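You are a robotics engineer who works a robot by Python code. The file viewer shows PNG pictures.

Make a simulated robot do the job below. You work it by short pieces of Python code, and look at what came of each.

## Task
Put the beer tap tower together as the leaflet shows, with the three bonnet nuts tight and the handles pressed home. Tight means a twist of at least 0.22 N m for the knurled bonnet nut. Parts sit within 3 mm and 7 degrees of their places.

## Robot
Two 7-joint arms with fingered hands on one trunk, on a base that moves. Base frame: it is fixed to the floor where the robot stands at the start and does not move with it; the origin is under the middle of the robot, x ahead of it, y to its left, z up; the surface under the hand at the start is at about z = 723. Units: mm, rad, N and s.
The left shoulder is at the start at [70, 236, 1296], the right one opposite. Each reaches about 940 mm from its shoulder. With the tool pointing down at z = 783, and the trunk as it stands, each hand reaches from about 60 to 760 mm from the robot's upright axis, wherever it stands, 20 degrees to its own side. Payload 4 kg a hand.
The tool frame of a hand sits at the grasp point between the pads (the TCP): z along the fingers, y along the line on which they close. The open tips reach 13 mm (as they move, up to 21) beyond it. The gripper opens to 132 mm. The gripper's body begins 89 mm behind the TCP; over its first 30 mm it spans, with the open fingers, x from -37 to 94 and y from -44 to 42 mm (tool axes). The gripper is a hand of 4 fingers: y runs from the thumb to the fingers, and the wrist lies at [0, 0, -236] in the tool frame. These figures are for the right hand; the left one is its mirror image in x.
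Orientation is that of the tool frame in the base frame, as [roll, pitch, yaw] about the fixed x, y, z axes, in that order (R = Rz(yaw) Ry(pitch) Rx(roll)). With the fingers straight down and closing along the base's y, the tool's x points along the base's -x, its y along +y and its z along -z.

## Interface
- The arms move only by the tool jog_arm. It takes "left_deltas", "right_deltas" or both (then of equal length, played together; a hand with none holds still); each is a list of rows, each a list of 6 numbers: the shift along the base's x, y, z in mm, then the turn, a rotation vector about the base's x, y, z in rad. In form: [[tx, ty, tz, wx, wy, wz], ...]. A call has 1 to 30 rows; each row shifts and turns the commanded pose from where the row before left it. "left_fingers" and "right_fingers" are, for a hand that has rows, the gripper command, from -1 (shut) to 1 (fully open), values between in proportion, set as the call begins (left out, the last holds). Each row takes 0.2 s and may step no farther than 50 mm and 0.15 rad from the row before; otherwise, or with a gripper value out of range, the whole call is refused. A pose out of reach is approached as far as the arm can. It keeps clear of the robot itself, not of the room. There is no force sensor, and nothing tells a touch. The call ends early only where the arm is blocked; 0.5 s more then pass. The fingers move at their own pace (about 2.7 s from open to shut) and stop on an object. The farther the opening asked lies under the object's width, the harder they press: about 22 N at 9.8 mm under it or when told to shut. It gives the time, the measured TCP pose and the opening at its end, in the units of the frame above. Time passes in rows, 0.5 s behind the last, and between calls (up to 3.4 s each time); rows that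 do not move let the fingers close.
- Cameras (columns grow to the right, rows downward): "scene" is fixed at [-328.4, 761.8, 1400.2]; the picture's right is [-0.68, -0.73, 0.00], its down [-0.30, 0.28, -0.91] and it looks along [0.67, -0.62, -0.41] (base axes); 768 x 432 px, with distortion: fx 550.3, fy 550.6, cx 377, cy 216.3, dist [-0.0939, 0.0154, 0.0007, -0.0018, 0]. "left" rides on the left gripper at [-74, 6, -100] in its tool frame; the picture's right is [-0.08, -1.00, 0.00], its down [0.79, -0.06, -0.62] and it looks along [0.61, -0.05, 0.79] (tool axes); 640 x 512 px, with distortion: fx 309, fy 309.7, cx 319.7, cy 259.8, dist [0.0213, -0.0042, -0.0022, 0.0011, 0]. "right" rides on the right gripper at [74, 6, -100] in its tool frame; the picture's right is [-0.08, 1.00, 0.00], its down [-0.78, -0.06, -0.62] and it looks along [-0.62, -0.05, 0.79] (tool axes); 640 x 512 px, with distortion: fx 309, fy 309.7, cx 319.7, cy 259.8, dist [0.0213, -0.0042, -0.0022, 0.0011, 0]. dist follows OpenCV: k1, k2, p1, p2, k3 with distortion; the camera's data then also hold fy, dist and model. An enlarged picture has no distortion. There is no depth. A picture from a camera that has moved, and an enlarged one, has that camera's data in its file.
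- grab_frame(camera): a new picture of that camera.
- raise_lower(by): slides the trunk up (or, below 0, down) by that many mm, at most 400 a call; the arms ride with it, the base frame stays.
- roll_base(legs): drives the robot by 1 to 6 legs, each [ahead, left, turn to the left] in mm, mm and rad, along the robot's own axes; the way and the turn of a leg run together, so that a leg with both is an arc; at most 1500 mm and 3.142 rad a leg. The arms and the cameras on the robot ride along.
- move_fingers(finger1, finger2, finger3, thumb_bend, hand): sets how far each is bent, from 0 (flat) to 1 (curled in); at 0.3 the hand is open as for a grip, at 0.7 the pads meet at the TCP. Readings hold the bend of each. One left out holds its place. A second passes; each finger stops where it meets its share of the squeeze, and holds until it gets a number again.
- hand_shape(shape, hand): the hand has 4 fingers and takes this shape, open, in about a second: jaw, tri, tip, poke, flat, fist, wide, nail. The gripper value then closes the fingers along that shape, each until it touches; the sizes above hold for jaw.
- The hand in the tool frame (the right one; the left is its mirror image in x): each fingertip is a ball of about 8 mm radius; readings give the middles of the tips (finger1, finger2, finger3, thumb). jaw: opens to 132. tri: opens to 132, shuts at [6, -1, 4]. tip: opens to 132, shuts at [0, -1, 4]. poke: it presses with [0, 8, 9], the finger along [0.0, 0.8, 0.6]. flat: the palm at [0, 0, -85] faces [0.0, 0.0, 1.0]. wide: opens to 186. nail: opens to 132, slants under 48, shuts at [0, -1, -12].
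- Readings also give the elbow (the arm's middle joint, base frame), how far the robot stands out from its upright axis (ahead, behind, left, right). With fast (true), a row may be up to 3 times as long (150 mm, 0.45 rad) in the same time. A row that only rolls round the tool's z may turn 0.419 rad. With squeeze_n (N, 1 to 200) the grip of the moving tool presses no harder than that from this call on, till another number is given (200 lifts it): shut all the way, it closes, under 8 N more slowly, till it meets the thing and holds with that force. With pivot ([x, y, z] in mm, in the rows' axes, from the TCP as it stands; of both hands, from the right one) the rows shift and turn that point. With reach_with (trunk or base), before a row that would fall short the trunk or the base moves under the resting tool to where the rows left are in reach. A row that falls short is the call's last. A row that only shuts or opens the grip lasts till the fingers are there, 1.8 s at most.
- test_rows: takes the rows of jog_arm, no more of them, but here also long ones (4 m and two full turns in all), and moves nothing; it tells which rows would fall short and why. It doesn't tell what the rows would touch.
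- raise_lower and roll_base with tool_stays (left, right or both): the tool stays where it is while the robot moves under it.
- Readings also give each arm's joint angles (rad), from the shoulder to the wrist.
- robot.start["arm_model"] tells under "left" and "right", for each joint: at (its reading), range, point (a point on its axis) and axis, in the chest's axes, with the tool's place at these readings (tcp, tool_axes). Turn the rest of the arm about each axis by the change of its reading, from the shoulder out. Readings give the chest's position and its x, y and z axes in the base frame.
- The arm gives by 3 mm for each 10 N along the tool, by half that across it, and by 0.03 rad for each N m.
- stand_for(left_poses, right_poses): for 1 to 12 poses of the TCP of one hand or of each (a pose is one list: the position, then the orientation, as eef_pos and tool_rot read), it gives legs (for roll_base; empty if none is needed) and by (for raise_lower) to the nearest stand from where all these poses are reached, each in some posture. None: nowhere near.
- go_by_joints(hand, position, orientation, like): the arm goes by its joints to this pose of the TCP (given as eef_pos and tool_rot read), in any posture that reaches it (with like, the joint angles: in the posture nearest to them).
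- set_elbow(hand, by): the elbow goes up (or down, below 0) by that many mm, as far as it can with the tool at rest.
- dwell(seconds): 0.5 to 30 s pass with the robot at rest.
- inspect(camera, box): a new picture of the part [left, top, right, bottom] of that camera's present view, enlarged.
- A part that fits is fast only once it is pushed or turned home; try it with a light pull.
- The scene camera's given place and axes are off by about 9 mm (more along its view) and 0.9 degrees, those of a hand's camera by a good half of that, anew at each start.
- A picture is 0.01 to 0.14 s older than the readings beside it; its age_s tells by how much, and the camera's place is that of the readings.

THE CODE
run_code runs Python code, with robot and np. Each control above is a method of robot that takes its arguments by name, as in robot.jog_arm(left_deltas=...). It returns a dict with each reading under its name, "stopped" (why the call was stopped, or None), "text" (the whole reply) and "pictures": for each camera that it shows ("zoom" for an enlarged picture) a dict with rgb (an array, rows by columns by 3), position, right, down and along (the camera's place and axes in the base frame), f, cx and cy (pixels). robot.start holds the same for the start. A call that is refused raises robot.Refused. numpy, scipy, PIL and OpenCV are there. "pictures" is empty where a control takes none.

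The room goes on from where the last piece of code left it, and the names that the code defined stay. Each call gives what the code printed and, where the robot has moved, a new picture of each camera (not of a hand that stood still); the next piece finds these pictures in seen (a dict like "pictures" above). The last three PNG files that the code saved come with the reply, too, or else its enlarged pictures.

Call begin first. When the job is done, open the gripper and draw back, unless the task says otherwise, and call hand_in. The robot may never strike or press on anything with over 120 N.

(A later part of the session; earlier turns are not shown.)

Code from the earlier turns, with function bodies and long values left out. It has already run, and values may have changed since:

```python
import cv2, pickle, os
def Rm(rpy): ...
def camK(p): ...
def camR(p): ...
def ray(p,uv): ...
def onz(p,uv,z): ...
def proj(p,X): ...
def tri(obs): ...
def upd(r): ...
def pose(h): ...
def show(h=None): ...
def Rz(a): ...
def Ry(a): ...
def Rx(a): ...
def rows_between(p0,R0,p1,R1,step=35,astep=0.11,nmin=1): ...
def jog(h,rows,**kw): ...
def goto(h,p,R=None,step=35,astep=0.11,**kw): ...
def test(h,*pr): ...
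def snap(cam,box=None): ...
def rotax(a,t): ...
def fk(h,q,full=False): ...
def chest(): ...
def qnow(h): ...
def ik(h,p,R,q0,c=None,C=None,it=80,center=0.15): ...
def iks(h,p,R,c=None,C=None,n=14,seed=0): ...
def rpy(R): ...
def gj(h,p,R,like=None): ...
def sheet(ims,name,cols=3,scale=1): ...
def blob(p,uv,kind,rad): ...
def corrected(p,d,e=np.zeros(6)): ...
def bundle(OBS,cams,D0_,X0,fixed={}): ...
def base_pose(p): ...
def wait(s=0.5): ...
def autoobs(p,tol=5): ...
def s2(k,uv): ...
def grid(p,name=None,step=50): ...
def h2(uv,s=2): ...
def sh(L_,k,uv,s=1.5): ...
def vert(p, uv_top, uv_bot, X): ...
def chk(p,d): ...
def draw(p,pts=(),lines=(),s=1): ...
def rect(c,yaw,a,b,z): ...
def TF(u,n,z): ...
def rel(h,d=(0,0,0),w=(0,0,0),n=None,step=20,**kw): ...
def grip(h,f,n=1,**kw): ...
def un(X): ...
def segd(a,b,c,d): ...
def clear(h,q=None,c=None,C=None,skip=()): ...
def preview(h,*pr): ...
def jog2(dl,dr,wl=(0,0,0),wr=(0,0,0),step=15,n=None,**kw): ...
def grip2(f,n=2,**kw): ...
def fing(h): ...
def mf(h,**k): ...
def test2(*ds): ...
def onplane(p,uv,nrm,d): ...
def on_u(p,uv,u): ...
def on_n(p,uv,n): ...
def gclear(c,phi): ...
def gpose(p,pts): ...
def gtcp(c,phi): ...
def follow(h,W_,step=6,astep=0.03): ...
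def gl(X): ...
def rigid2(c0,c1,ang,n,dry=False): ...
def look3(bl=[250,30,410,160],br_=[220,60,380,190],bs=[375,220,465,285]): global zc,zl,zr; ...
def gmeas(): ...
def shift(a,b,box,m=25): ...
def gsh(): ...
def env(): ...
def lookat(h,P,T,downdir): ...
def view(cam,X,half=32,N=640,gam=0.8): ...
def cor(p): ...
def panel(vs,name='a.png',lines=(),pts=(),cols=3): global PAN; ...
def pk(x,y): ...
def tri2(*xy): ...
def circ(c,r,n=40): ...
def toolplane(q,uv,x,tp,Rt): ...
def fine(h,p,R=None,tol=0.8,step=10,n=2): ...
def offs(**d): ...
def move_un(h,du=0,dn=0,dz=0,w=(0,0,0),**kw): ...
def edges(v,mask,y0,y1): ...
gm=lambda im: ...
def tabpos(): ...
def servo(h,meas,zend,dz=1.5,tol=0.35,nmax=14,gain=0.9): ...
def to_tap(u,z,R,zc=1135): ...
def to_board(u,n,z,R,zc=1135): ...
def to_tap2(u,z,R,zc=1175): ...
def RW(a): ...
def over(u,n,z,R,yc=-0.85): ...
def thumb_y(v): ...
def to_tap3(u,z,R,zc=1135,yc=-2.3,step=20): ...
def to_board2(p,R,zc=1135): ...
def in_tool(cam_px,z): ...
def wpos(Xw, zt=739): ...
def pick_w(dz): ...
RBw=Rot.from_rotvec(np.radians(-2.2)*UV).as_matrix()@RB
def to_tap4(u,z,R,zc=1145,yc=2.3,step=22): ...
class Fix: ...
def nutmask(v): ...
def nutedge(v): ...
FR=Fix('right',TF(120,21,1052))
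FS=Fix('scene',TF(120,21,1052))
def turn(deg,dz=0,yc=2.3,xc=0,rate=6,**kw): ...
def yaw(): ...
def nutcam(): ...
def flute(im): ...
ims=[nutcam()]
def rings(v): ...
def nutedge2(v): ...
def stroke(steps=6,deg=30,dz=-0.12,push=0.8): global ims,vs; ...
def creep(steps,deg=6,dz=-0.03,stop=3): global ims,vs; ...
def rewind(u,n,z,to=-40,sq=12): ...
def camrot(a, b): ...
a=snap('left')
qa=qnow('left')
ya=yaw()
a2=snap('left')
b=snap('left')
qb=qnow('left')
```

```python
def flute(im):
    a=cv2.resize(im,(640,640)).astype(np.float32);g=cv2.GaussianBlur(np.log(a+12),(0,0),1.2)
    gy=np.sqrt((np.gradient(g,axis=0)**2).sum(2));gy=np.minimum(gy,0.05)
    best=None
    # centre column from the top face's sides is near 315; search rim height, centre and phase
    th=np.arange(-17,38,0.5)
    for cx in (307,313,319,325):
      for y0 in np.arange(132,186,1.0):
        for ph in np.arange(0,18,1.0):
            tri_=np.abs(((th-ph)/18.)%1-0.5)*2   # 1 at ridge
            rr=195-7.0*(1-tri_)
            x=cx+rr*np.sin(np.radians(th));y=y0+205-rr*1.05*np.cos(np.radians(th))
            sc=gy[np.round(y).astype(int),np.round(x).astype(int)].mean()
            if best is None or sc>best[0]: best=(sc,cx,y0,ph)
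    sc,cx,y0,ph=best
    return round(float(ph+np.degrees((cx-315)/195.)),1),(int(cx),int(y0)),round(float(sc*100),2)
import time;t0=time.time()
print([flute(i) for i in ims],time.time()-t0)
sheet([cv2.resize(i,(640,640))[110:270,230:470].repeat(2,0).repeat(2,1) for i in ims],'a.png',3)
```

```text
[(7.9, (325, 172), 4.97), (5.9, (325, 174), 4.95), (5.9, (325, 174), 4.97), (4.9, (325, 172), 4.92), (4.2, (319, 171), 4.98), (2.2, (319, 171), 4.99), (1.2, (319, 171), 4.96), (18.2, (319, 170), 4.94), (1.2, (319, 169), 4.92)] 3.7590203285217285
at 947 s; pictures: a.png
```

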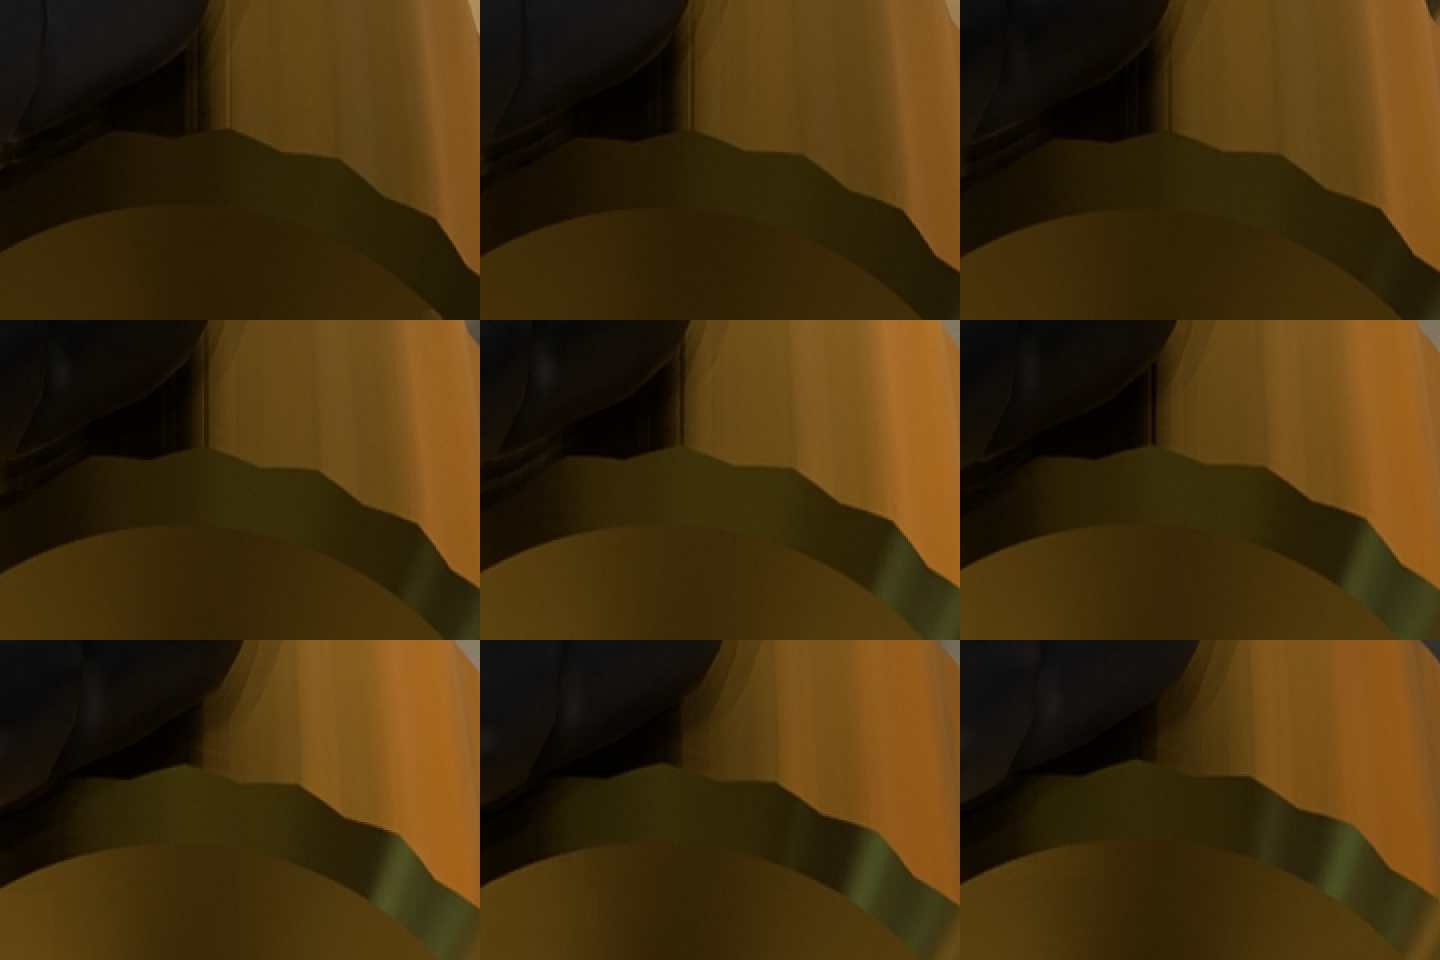

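```python
a=snap('left');qa=qnow('left');ya=yaw();va=FR()
grip('left',-0.15,3);b=snap('left');qb=qnow('left');vb=FR()
print(ya,yaw(),qb-qa);print('release',camrot(a,b));print(nutedge2(va),nutedge2(vb))
panel([va,vb,FS()])
```

```text
left gap 57.7 bend [0.53, 0.52, 0.53, 0.53] tips [[-23.5, 36.4, 4.5], [-0.3, 37.1, 5.7], [23.8, 37.7, 4.8], [-0.2, -38.4, 2.4]] pos [490.3, -103.4, 1055.6]
-1.2 0.1 [ 0.001  0.001 -0.002  0.006  0.    -0.007 -0.021]
release (array([-0.155, -0.236, -1.341]), array([0.14, 2.32, 0.15]), 248, 0.164)
1027.38 1027.06
at 949 s; pictures: scene, left, a.png
```

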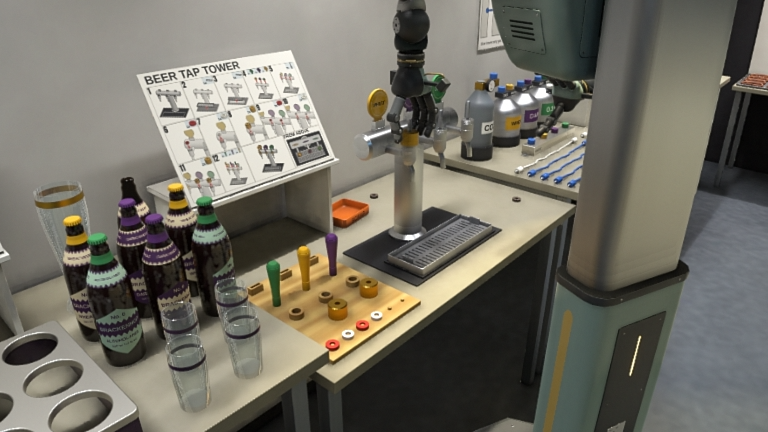

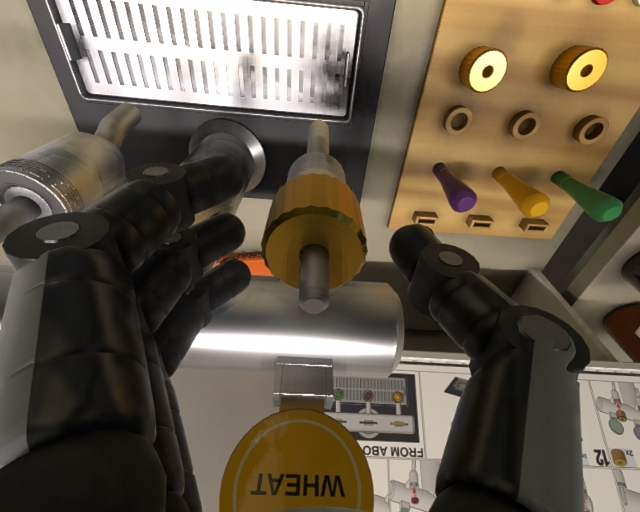

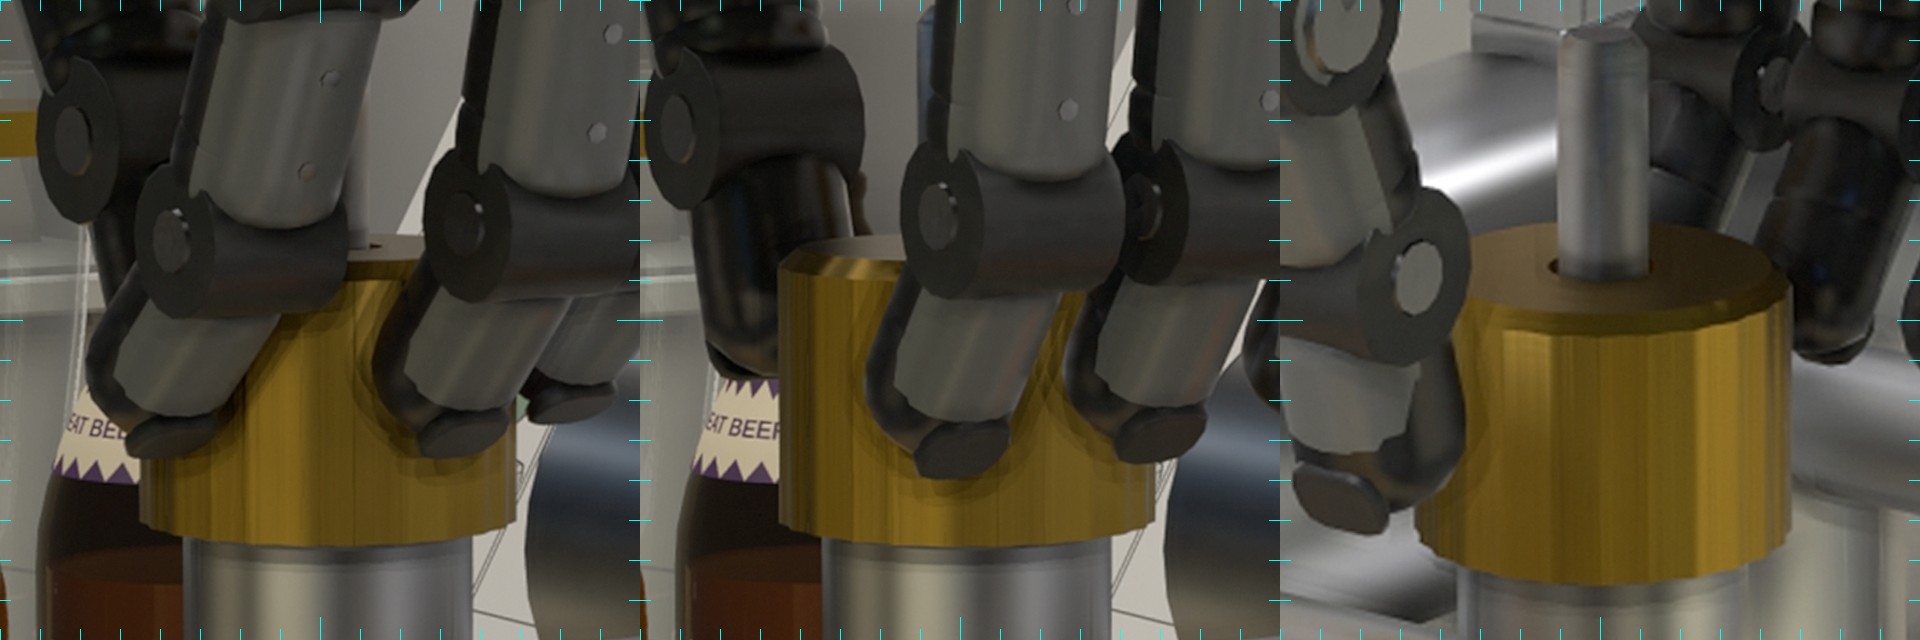

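```python
move_un('left',0,0,70,n=5);wait()
v1=[FR(),FS()]
r=robot.hand_shape(shape='nail',hand='left');upd(r)
grip('left',-0.45,3,squeeze_n=5)
def RWt(a,t=1.5):
    R=RW(a);return R@Rx(t)
R=RWt(60);print('thumb side dz',(R@[0,-20,0])[2])
if (R@[0,-20,0])[2]>0:
    def RWt(a,t=1.5): return RW(a)@Rx(-t)
R=RWt(60);print('thumb side dz',(R@[0,-20,0])[2])
def overw(u,n,z,R,yc=-1.2): return TF(u,n,z)-R[:,1]*yc+R[:,2]*7+[0,0,7]
to_board2(overw(486,-90,770,R),R)
fine('left',overw(486,-90,734.5,R),R)
Xw=TF(486,-90,738)
panel(v1+[view('left',Xw,30),view('right',Xw,30),view('scene',Xw,30),view('right',TF(520,-90,790),110)])
```

```text
left gap 36.2 bend [0.01, 0.64, 0.01, 0.46] tips [[-22.9, 100.9, -11.8], [0.3, 25.2, -10.6], [22.8, 101.8, -10.4], [-0.3, -27.6, -12.1]] pos [492.2, -103.5, 1124.3]
thumb side dz 0.5235389661574631
thumb side dz -0.5235389661574631
left preview worst (16, 'cam', 'glass') q [ 0.582  1.365 -1.969  1.832 -0.222 -0.404 -0.463] ok
err [-2.016 -0.339  0.066]
[485.149 -93.136 770.1  ]
left err [ 1.084 -0.839 -0.134] [0.167 0.358 0.068]
left at [484.283 -90.305 734.4  ]
at 965 s; pictures: scene, left, a.png
```

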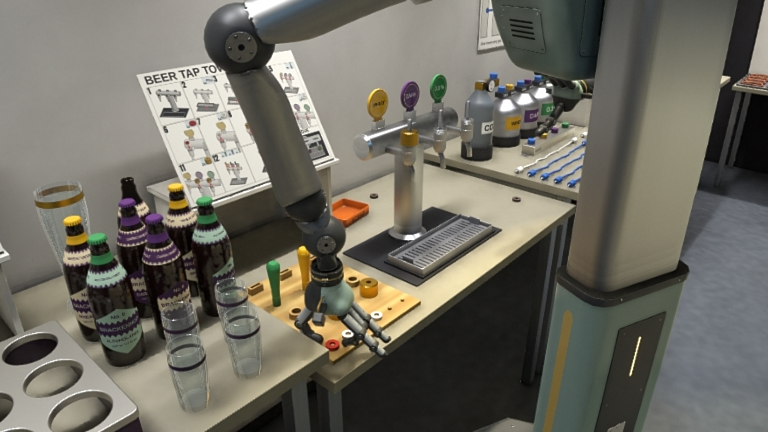

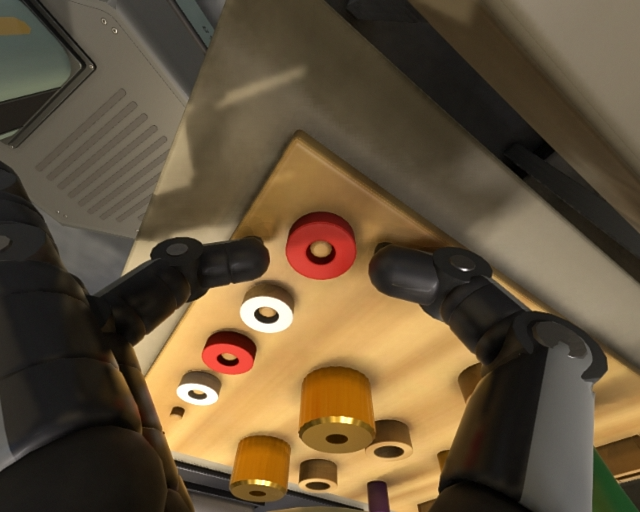

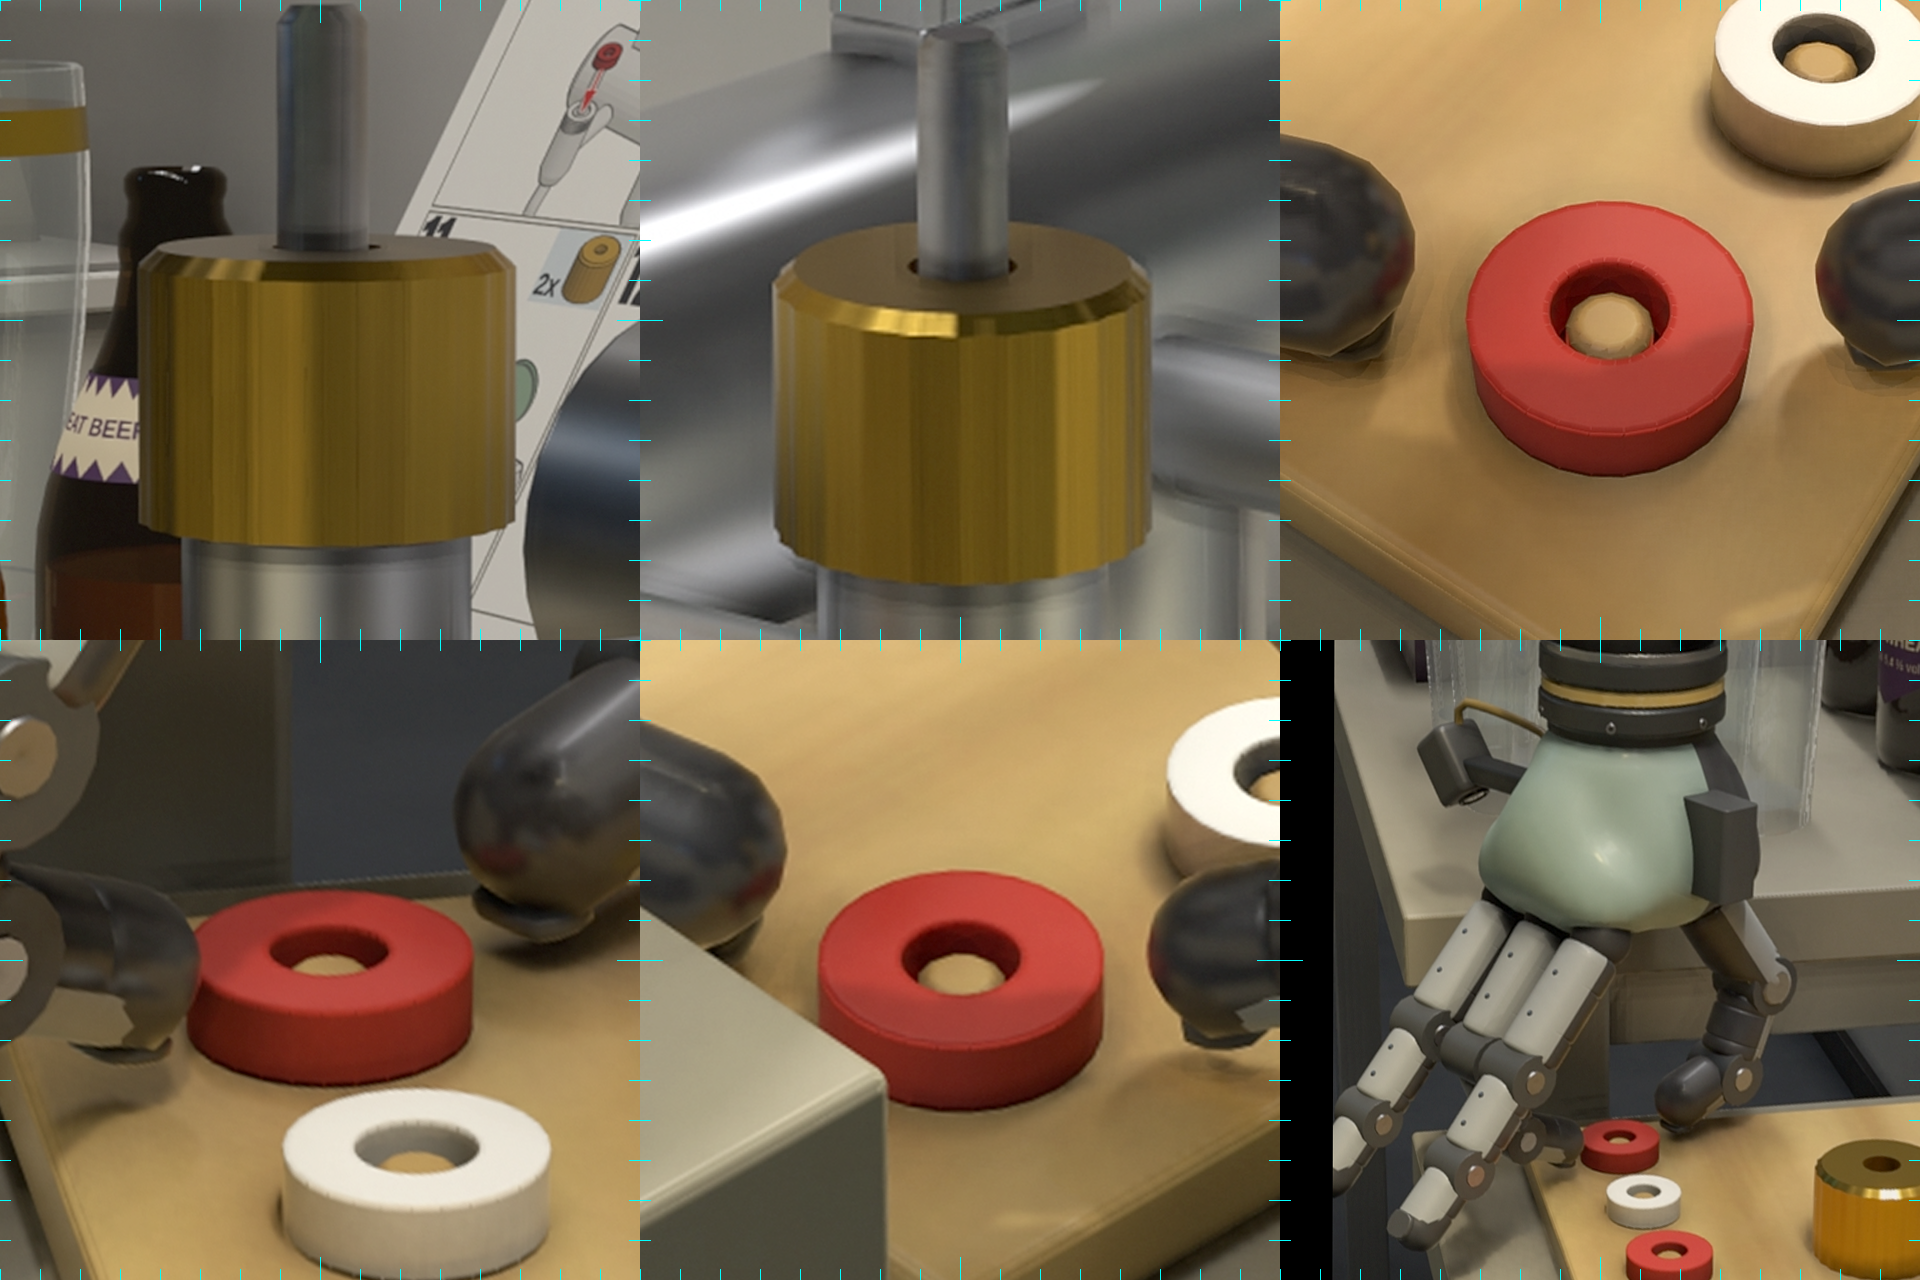

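```python
rel('left',-R[:,0]*1.2,n=1)
def pick_w(dz,sq=4):
    if dz: move_un('left',0,0,dz,n=5)
    wait();print('down',un(pose('left')[0]))
    grip('left',-1,1,squeeze_n=sq);wait(1.0);fing('left');print(un(pose('left')[0]))
    move_un('left',0,0,24,n=3);fing('left');print(un(pose('left')[0]))
    X_=pose('left')[0]+[0,0,8]
    panel([view('left',X_,25),view('right',X_,25),view('scene',X_,25)])
pick_w(-7)
```

```text
down [485.054 -91.036 728.8  ]
left gap 21.6 bend [0.09, 0.7, 0.1, 0.5] tips [[-23.1, 95.1, -6.1], [0.0, 16.9, -11.6], [23.0, 93.1, -4.5], [-0.5, -22.8, -11.8]] pos [346.9, 248.0, 728.4]
left nail gap 21.6 bend [0.13, 0.7, 0.19, 0.5] tips [[-22.2, 90.0, -2.8], [0.0, 16.9, -11.6], [22.8, 85.6, -1.5], [-0.5, -22.8, -11.8]]
[485.2   -91.525 728.6  ]
left nail gap 21.2 bend [0.13, 0.71, 0.19, 0.5] tips [[-22.2, 90.0, -2.8], [0.0, 16.9, -11.6], [22.8, 85.6, -1.5], [-0.5, -22.8, -11.8]]
[485.533 -90.79  752.3  ]
at 971 s; pictures: scene, left, a.png
```

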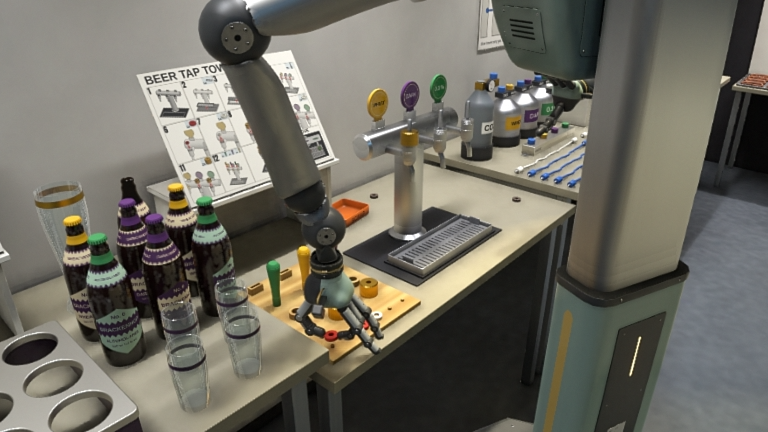

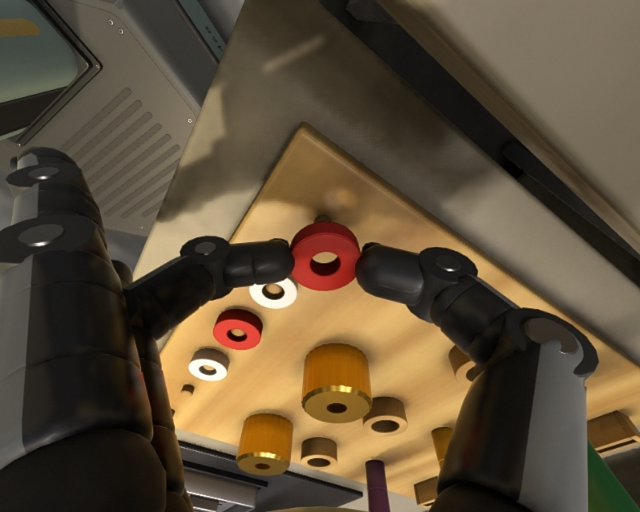

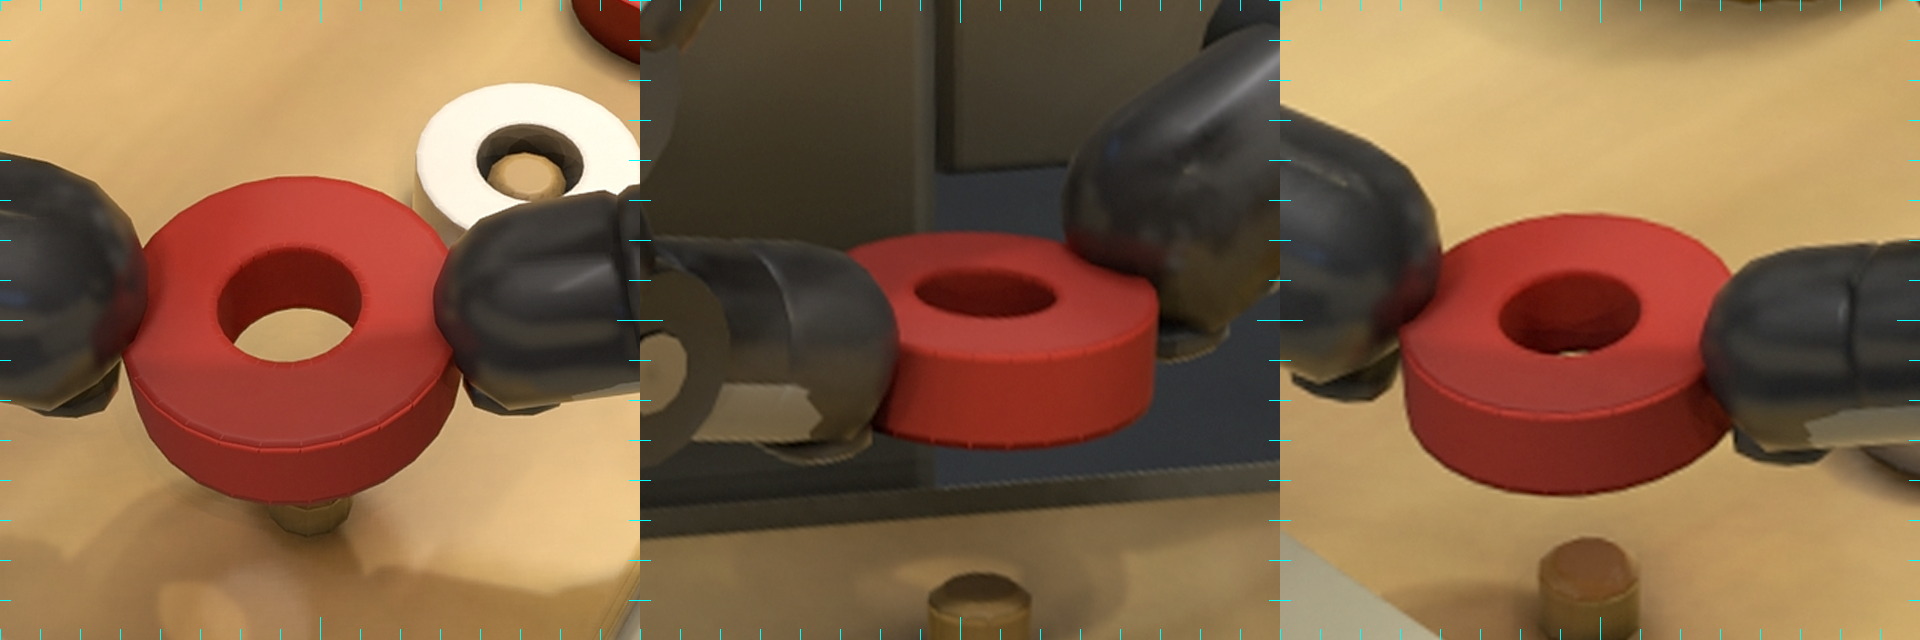

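```python
def to_tap3(u,z,R,zc=1135,yc=-2.3,step=24):
    R0=pose('left')[1];u0,n0,z0=un(pose('left')[0])
    w=[(TF(u0,n0,max(z0,775)),R0),(TF(min(u0,420),n0+10,850),R0),(TF(330,20,940),R),(TF(325,60,zc-20),R),(TF(230,30,zc),R),(over(u,21,zc,R,yc),R),(over(u,21,z,R,yc),R)]
    ok=preview('left',*w)
    if ok: follow('left',w,step=step,astep=0.08)
    wait();fing('left');print(un(pose('left')[0]));return ok
to_tap3(0,1091,RBw,yc=-2.7)
X=TF(0,21,1090)
panel([view('left',X,25),view('right',X,25),view('scene',X,25)])
```

```text
left preview worst (16, 'cam', 'glass') q [ 1.928  0.208 -2.082  1.956 -1.065  0.137  0.539] ok
err [ 2.277 -0.4   -1.296]
left nail gap 19.9 bend [0.13, 0.7, 0.19, 0.51] tips [[-22.2, 90.0, -2.8], [0.8, 17.2, -10.4], [22.8, 85.6, -1.5], [0.4, -22.4, -12.7]]
[  -0.103   20.479 1089.8  ]
at 980 s; pictures: scene, left, a.png
```

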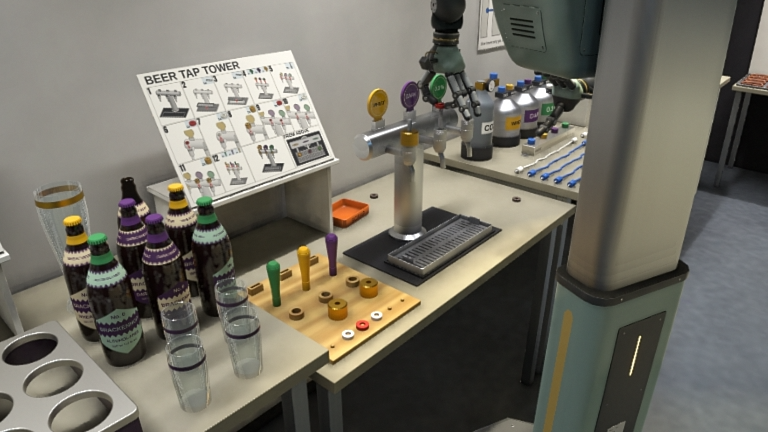

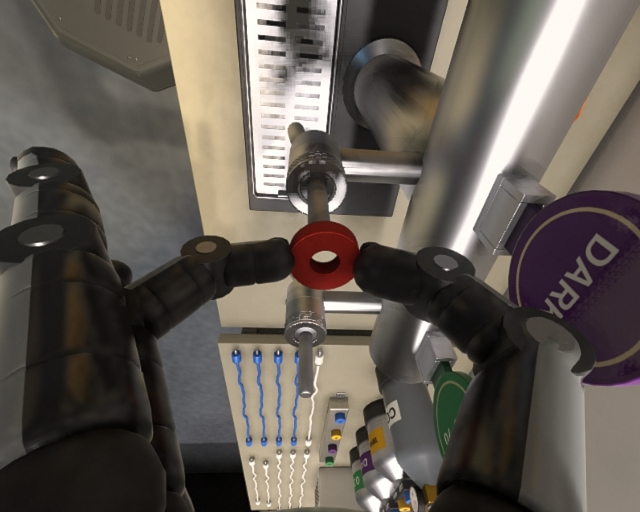

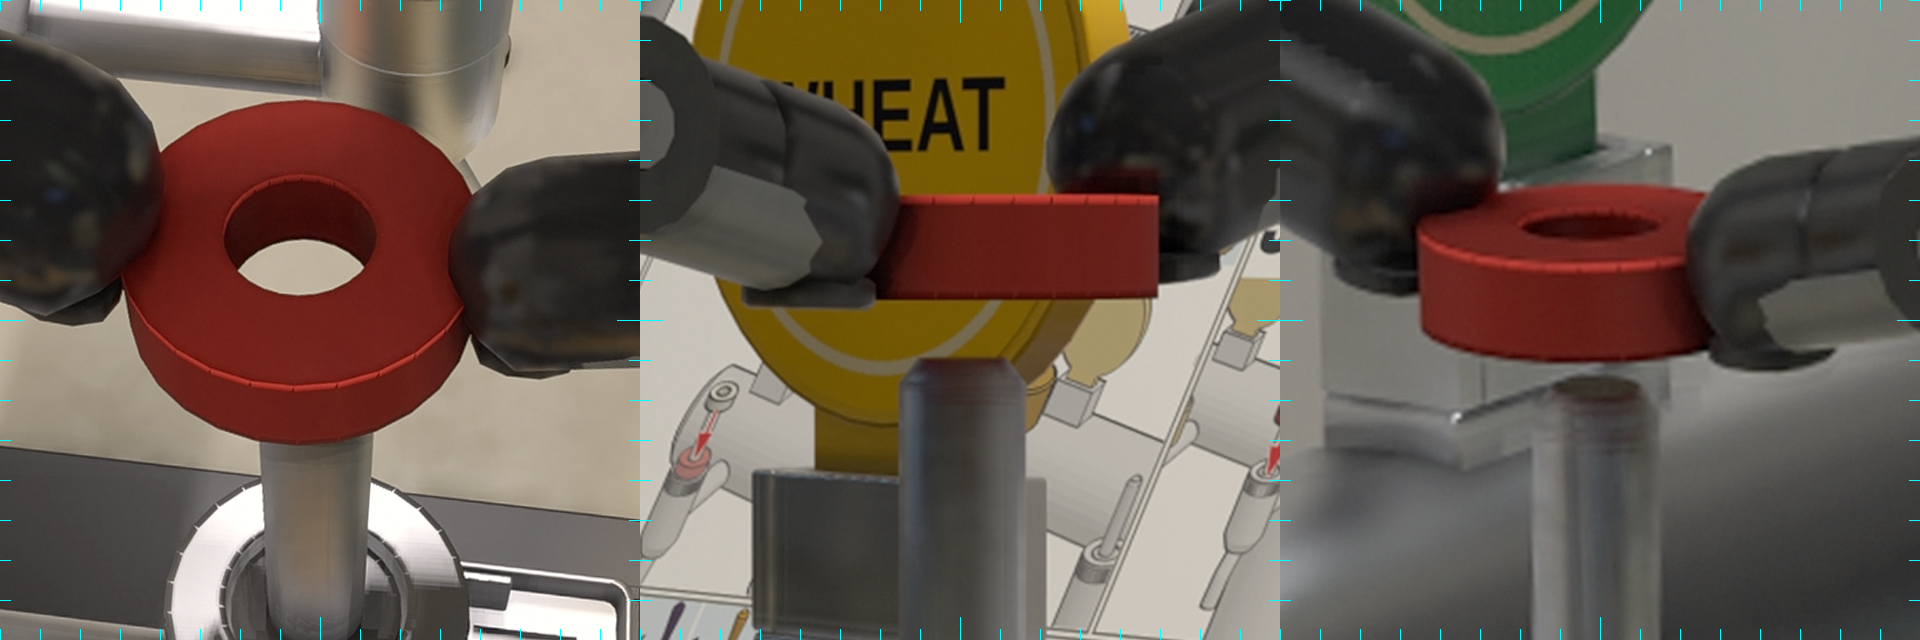

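```python
s=offs(left=-15,right=23.5,scene=-4.5)
move_un('left',-s[0],-s[1],-3,n=3);print(un(pose('left')[0]))
panel([view('left',X,25),view('right',X,25),view('scene',X,25)])
```

```text
offset u,n [-1.274  1.336] res [ 0.019  0.009 -0.014]
[   1.153   17.784 1085.9  ]
at 981 s; pictures: scene, a.png
```

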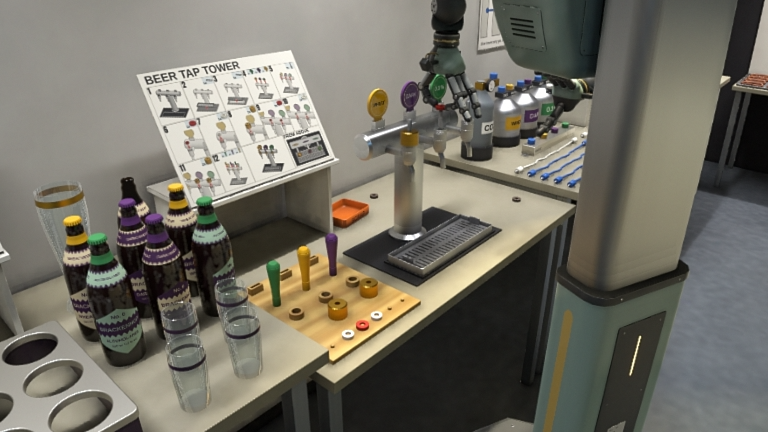

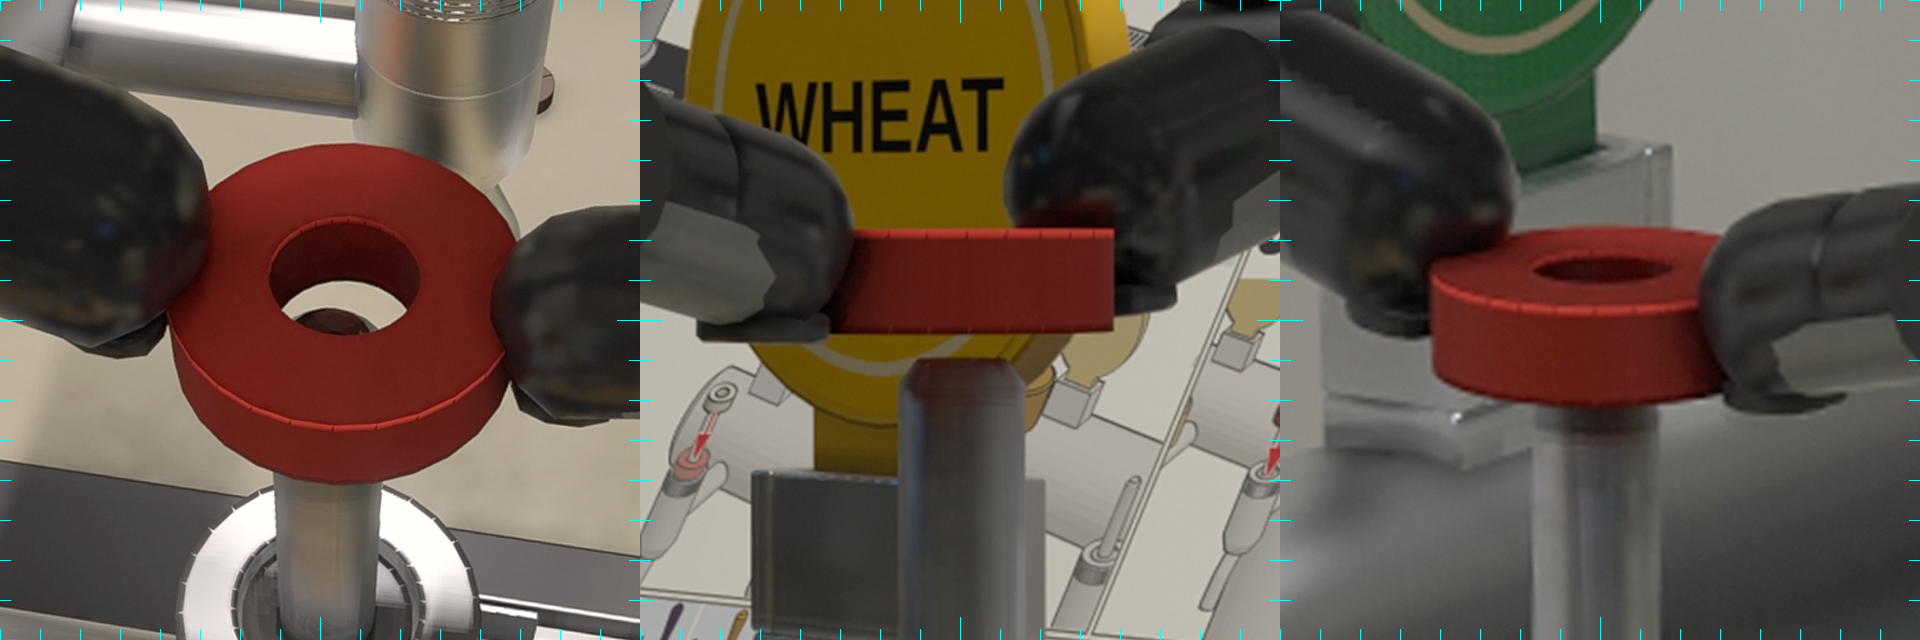

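```python
s=offs(left=16,right=-21,scene=8)
move_un('left',-s[0]*0.8,-s[1]*0.8,0,n=2);print(un(pose('left')[0]))
panel([view('left',X,25),view('right',X,25),view('scene',X,25)])
```

```text
offset u,n [ 0.895 -1.408] res [-0.021 -0.009  0.017]
[   0.683   17.439 1086.6  ]
at 982 s; pictures: scene, a.png
```

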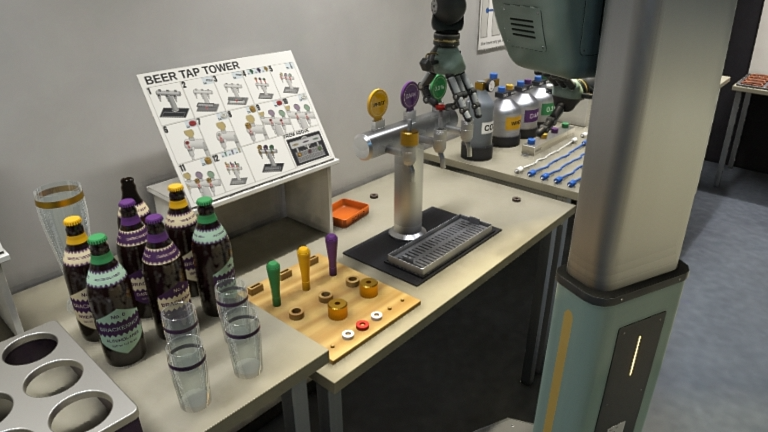

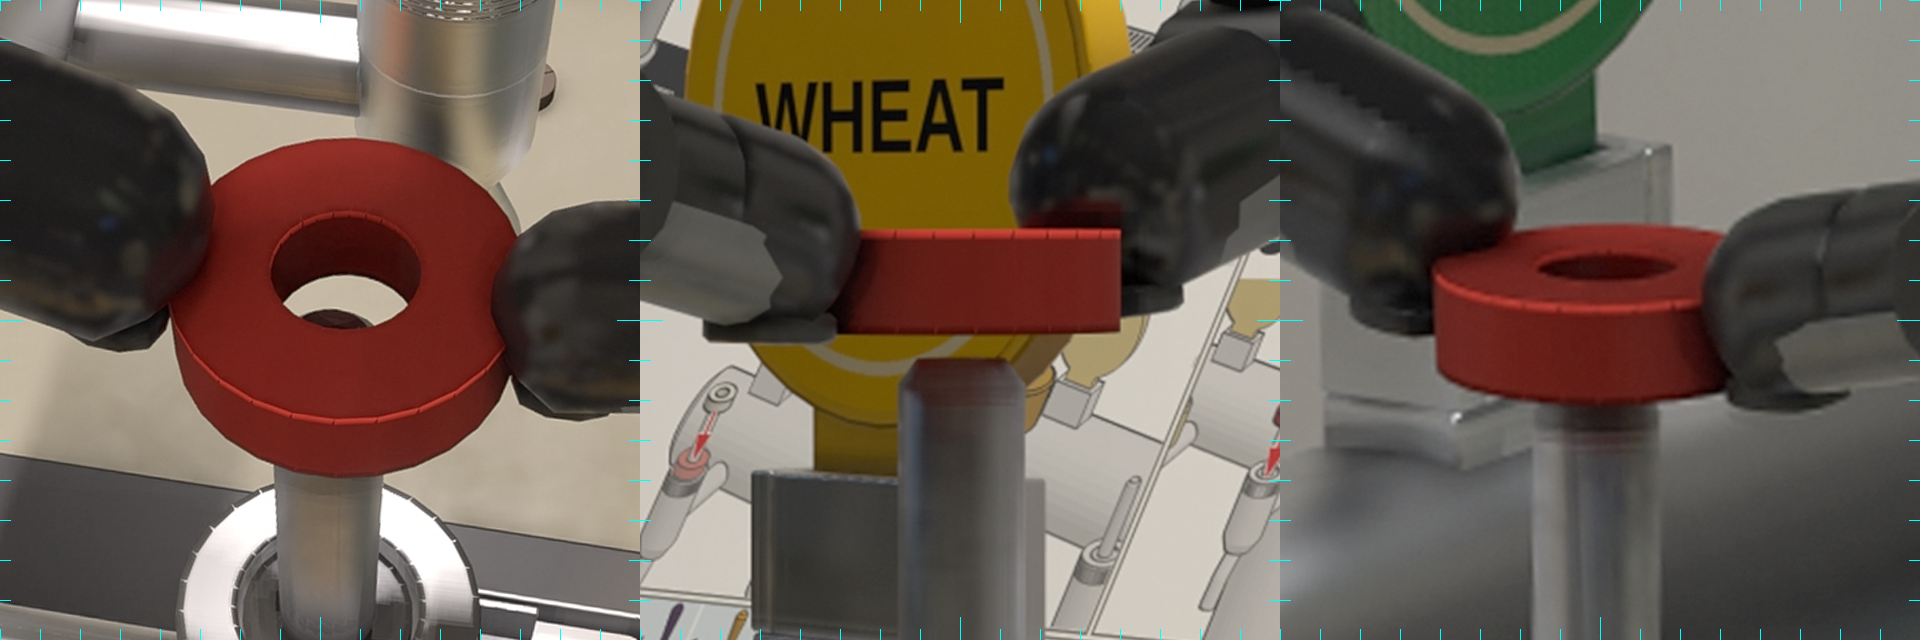

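```python
s=offs(left=17,right=-14,scene=12)
move_un('left',-s[0]*0.8,-s[1]*0.8,-1.5,n=2);print(un(pose('left')[0]))
panel([view('left',X,25),view('right',X,25),view('scene',X,25)])
```

```text
offset u,n [ 0.181 -1.325] res [-0.057 -0.024  0.046]
[  -0.626   19.627 1087.   ]
at 983 s; pictures: scene, a.png
```

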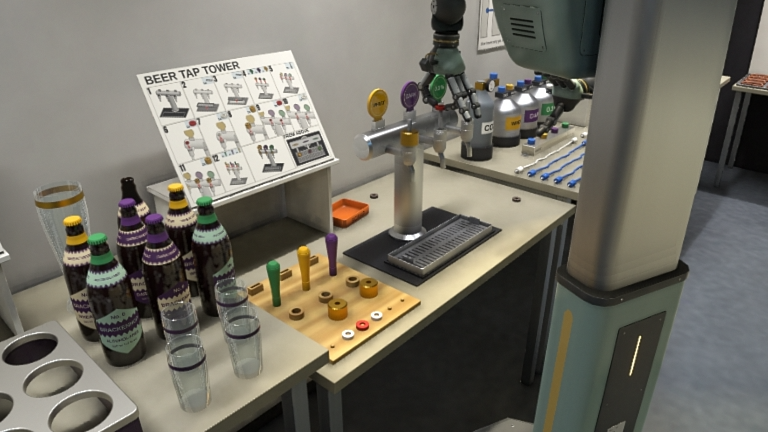

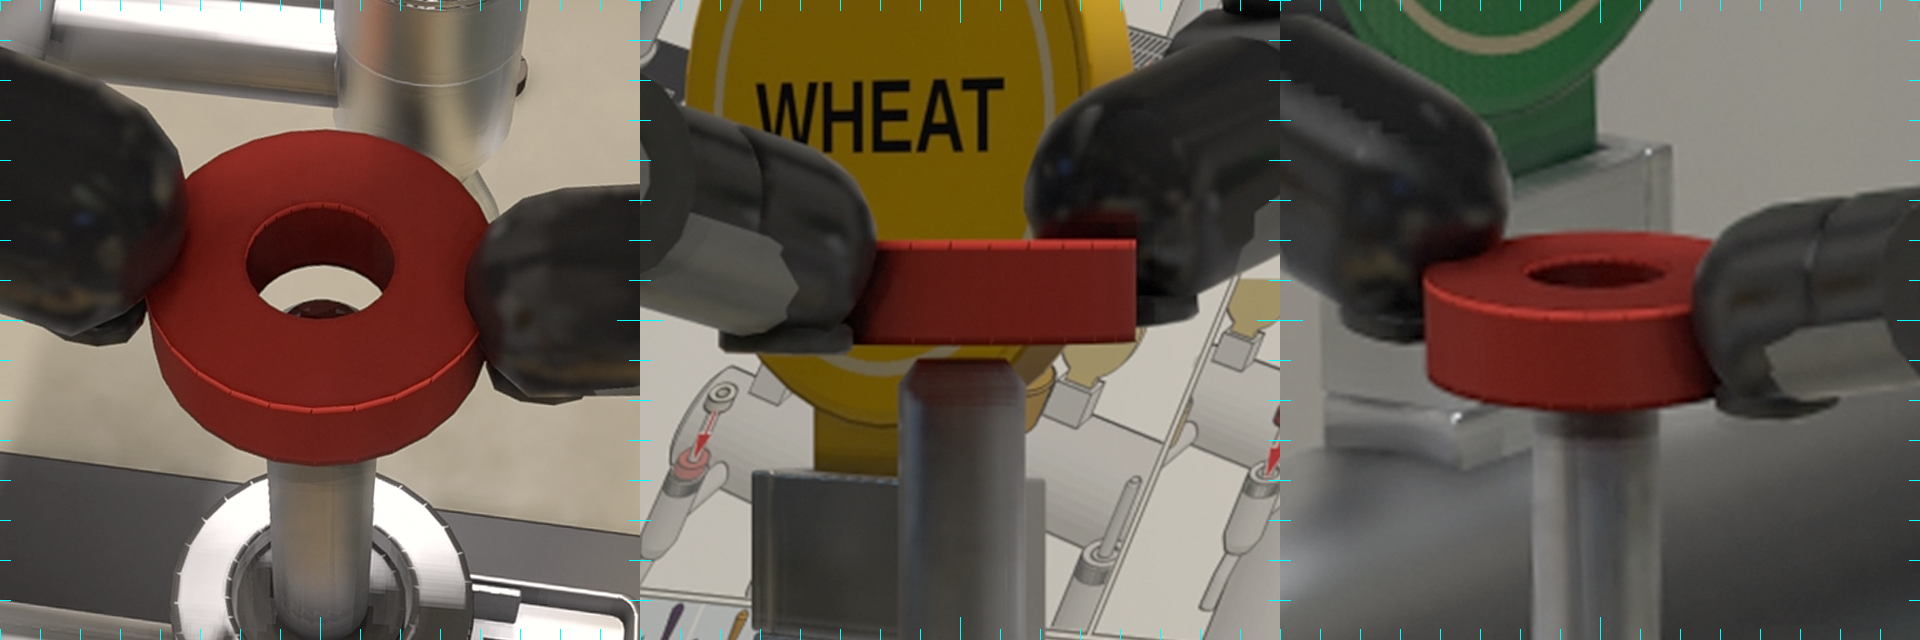

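```python
def lowest_red(v):
    a=v['rgb'].astype(float);m=(a[...,0]>1.9*a[...,1])&(a[...,0]>50)&(a[...,2]>0.55*a[...,1])
    rows=np.nonzero(m[:,395:470].mean(1)>0.6)[0]
    return v['X'][2]-(rows.max()-320)/v['s'] if len(rows) else None
move_un('left',0,0,-10,n=8);v=view('right',TF(0,21,1082),25);zb=lowest_red(v);print(zb);fing('left')
if zb is not None and zb<1080.5:
    move_un('left',0,0,-(zb-1040.8),n=18);wait();fing('left');print(un(pose('left')[0]))
X=TF(0,21,1048)
panel([v,view('right',X,25),view('scene',X,25)])
```

```text
1078.953125
left nail gap 19.9 bend [0.13, 0.71, 0.19, 0.51] tips [[-22.2, 90.0, -2.8], [0.8, 17.2, -10.4], [22.8, 85.6, -1.5], [0.4, -22.4, -12.7]]
left nail gap 19.2 bend [0.13, 0.7, 0.19, 0.51] tips [[-22.2, 90.0, -2.8], [0.2, 16.4, -10.4], [22.8, 85.6, -1.5], [0.4, -22.4, -12.7]]
[   0.027   19.085 1038.1  ]
at 989 s; pictures: scene, left, a.png
```

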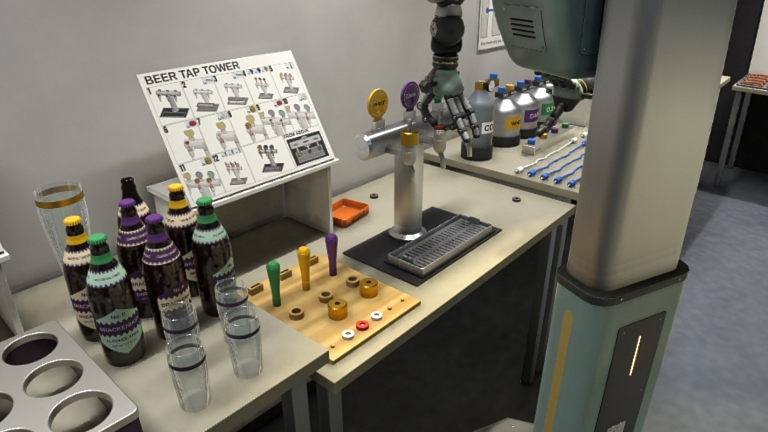

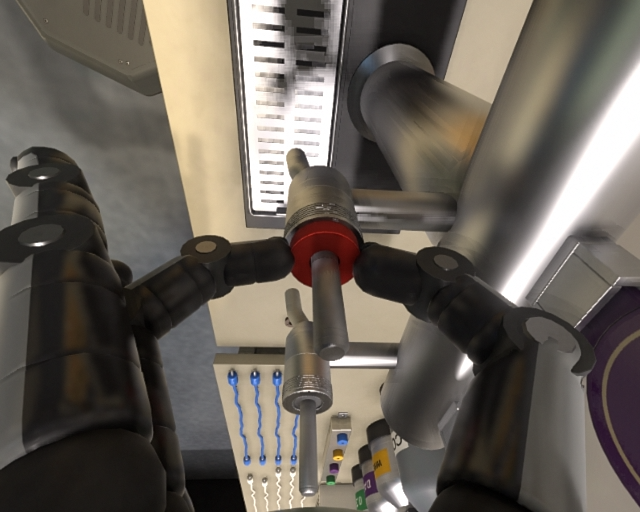

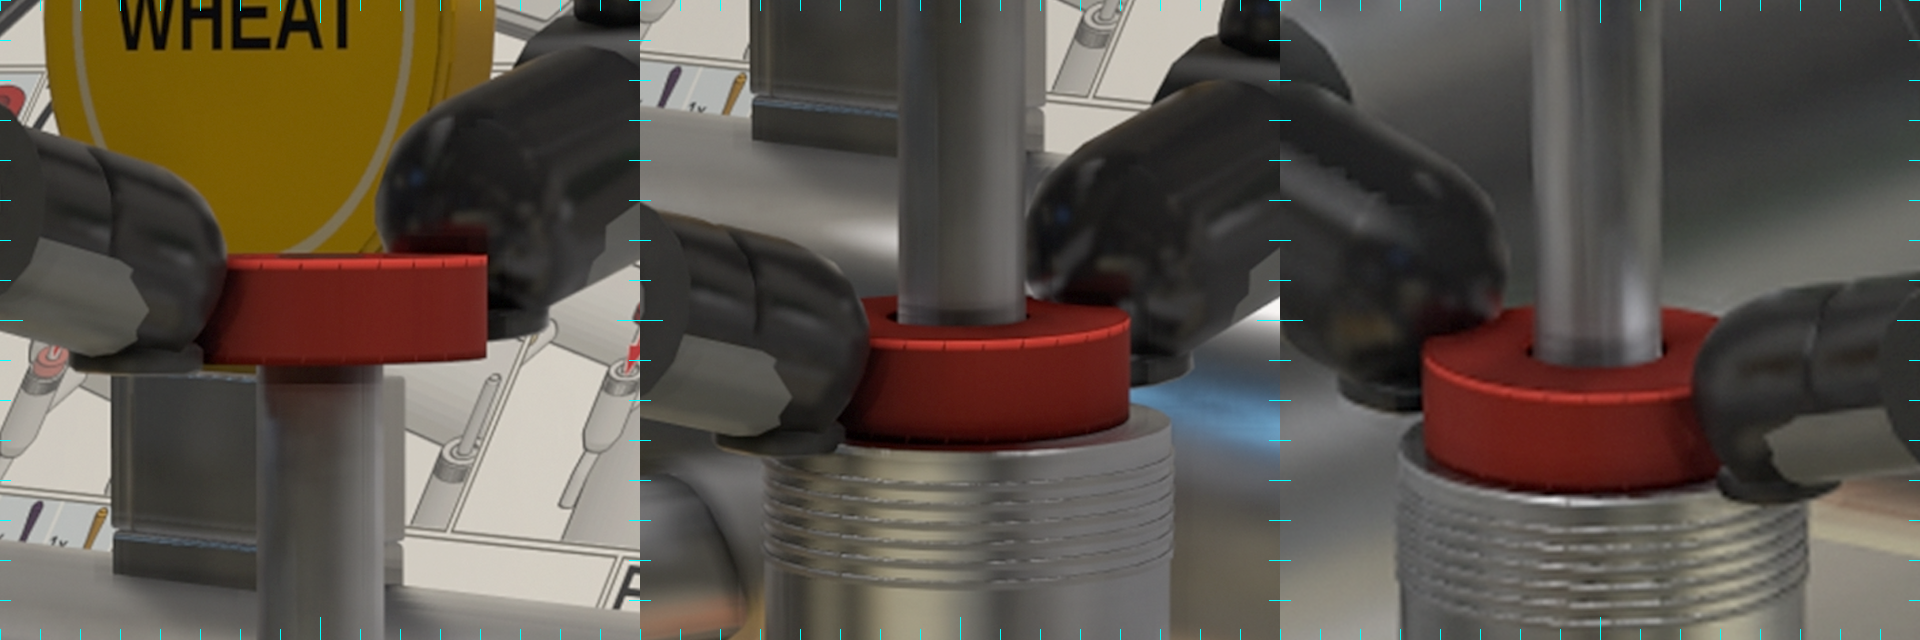

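```python
grip('left',-0.45,4)
move_un('left',0,0,80,n=6);wait()
v1=[view('right',X,25),view('scene',X,25)]
R=RWt(128)
to_board2(overw(401,-90,775,R),R)
Xw=TF(401,-90,738)
panel(v1+[view('left',Xw,30)])
```

```text
left gap 36.4 bend [0.01, 0.63, 0.02, 0.46] tips [[-22.7, 102.3, -12.6], [0.4, 25.2, -11.1], [23.0, 100.3, -9.5], [0.0, -28.6, -12.8]] pos [502.0, -224.8, 1038.1]
left preview worst (79, 'palm', 'badgeM') q [ 0.649  1.217 -1.934  1.913 -0.403 -0.599 -1.459] ok
err [-0.875 -1.652 -0.734]
[400.088 -92.133 774.4  ]
at 1001 s; pictures: scene, left, a.png
```

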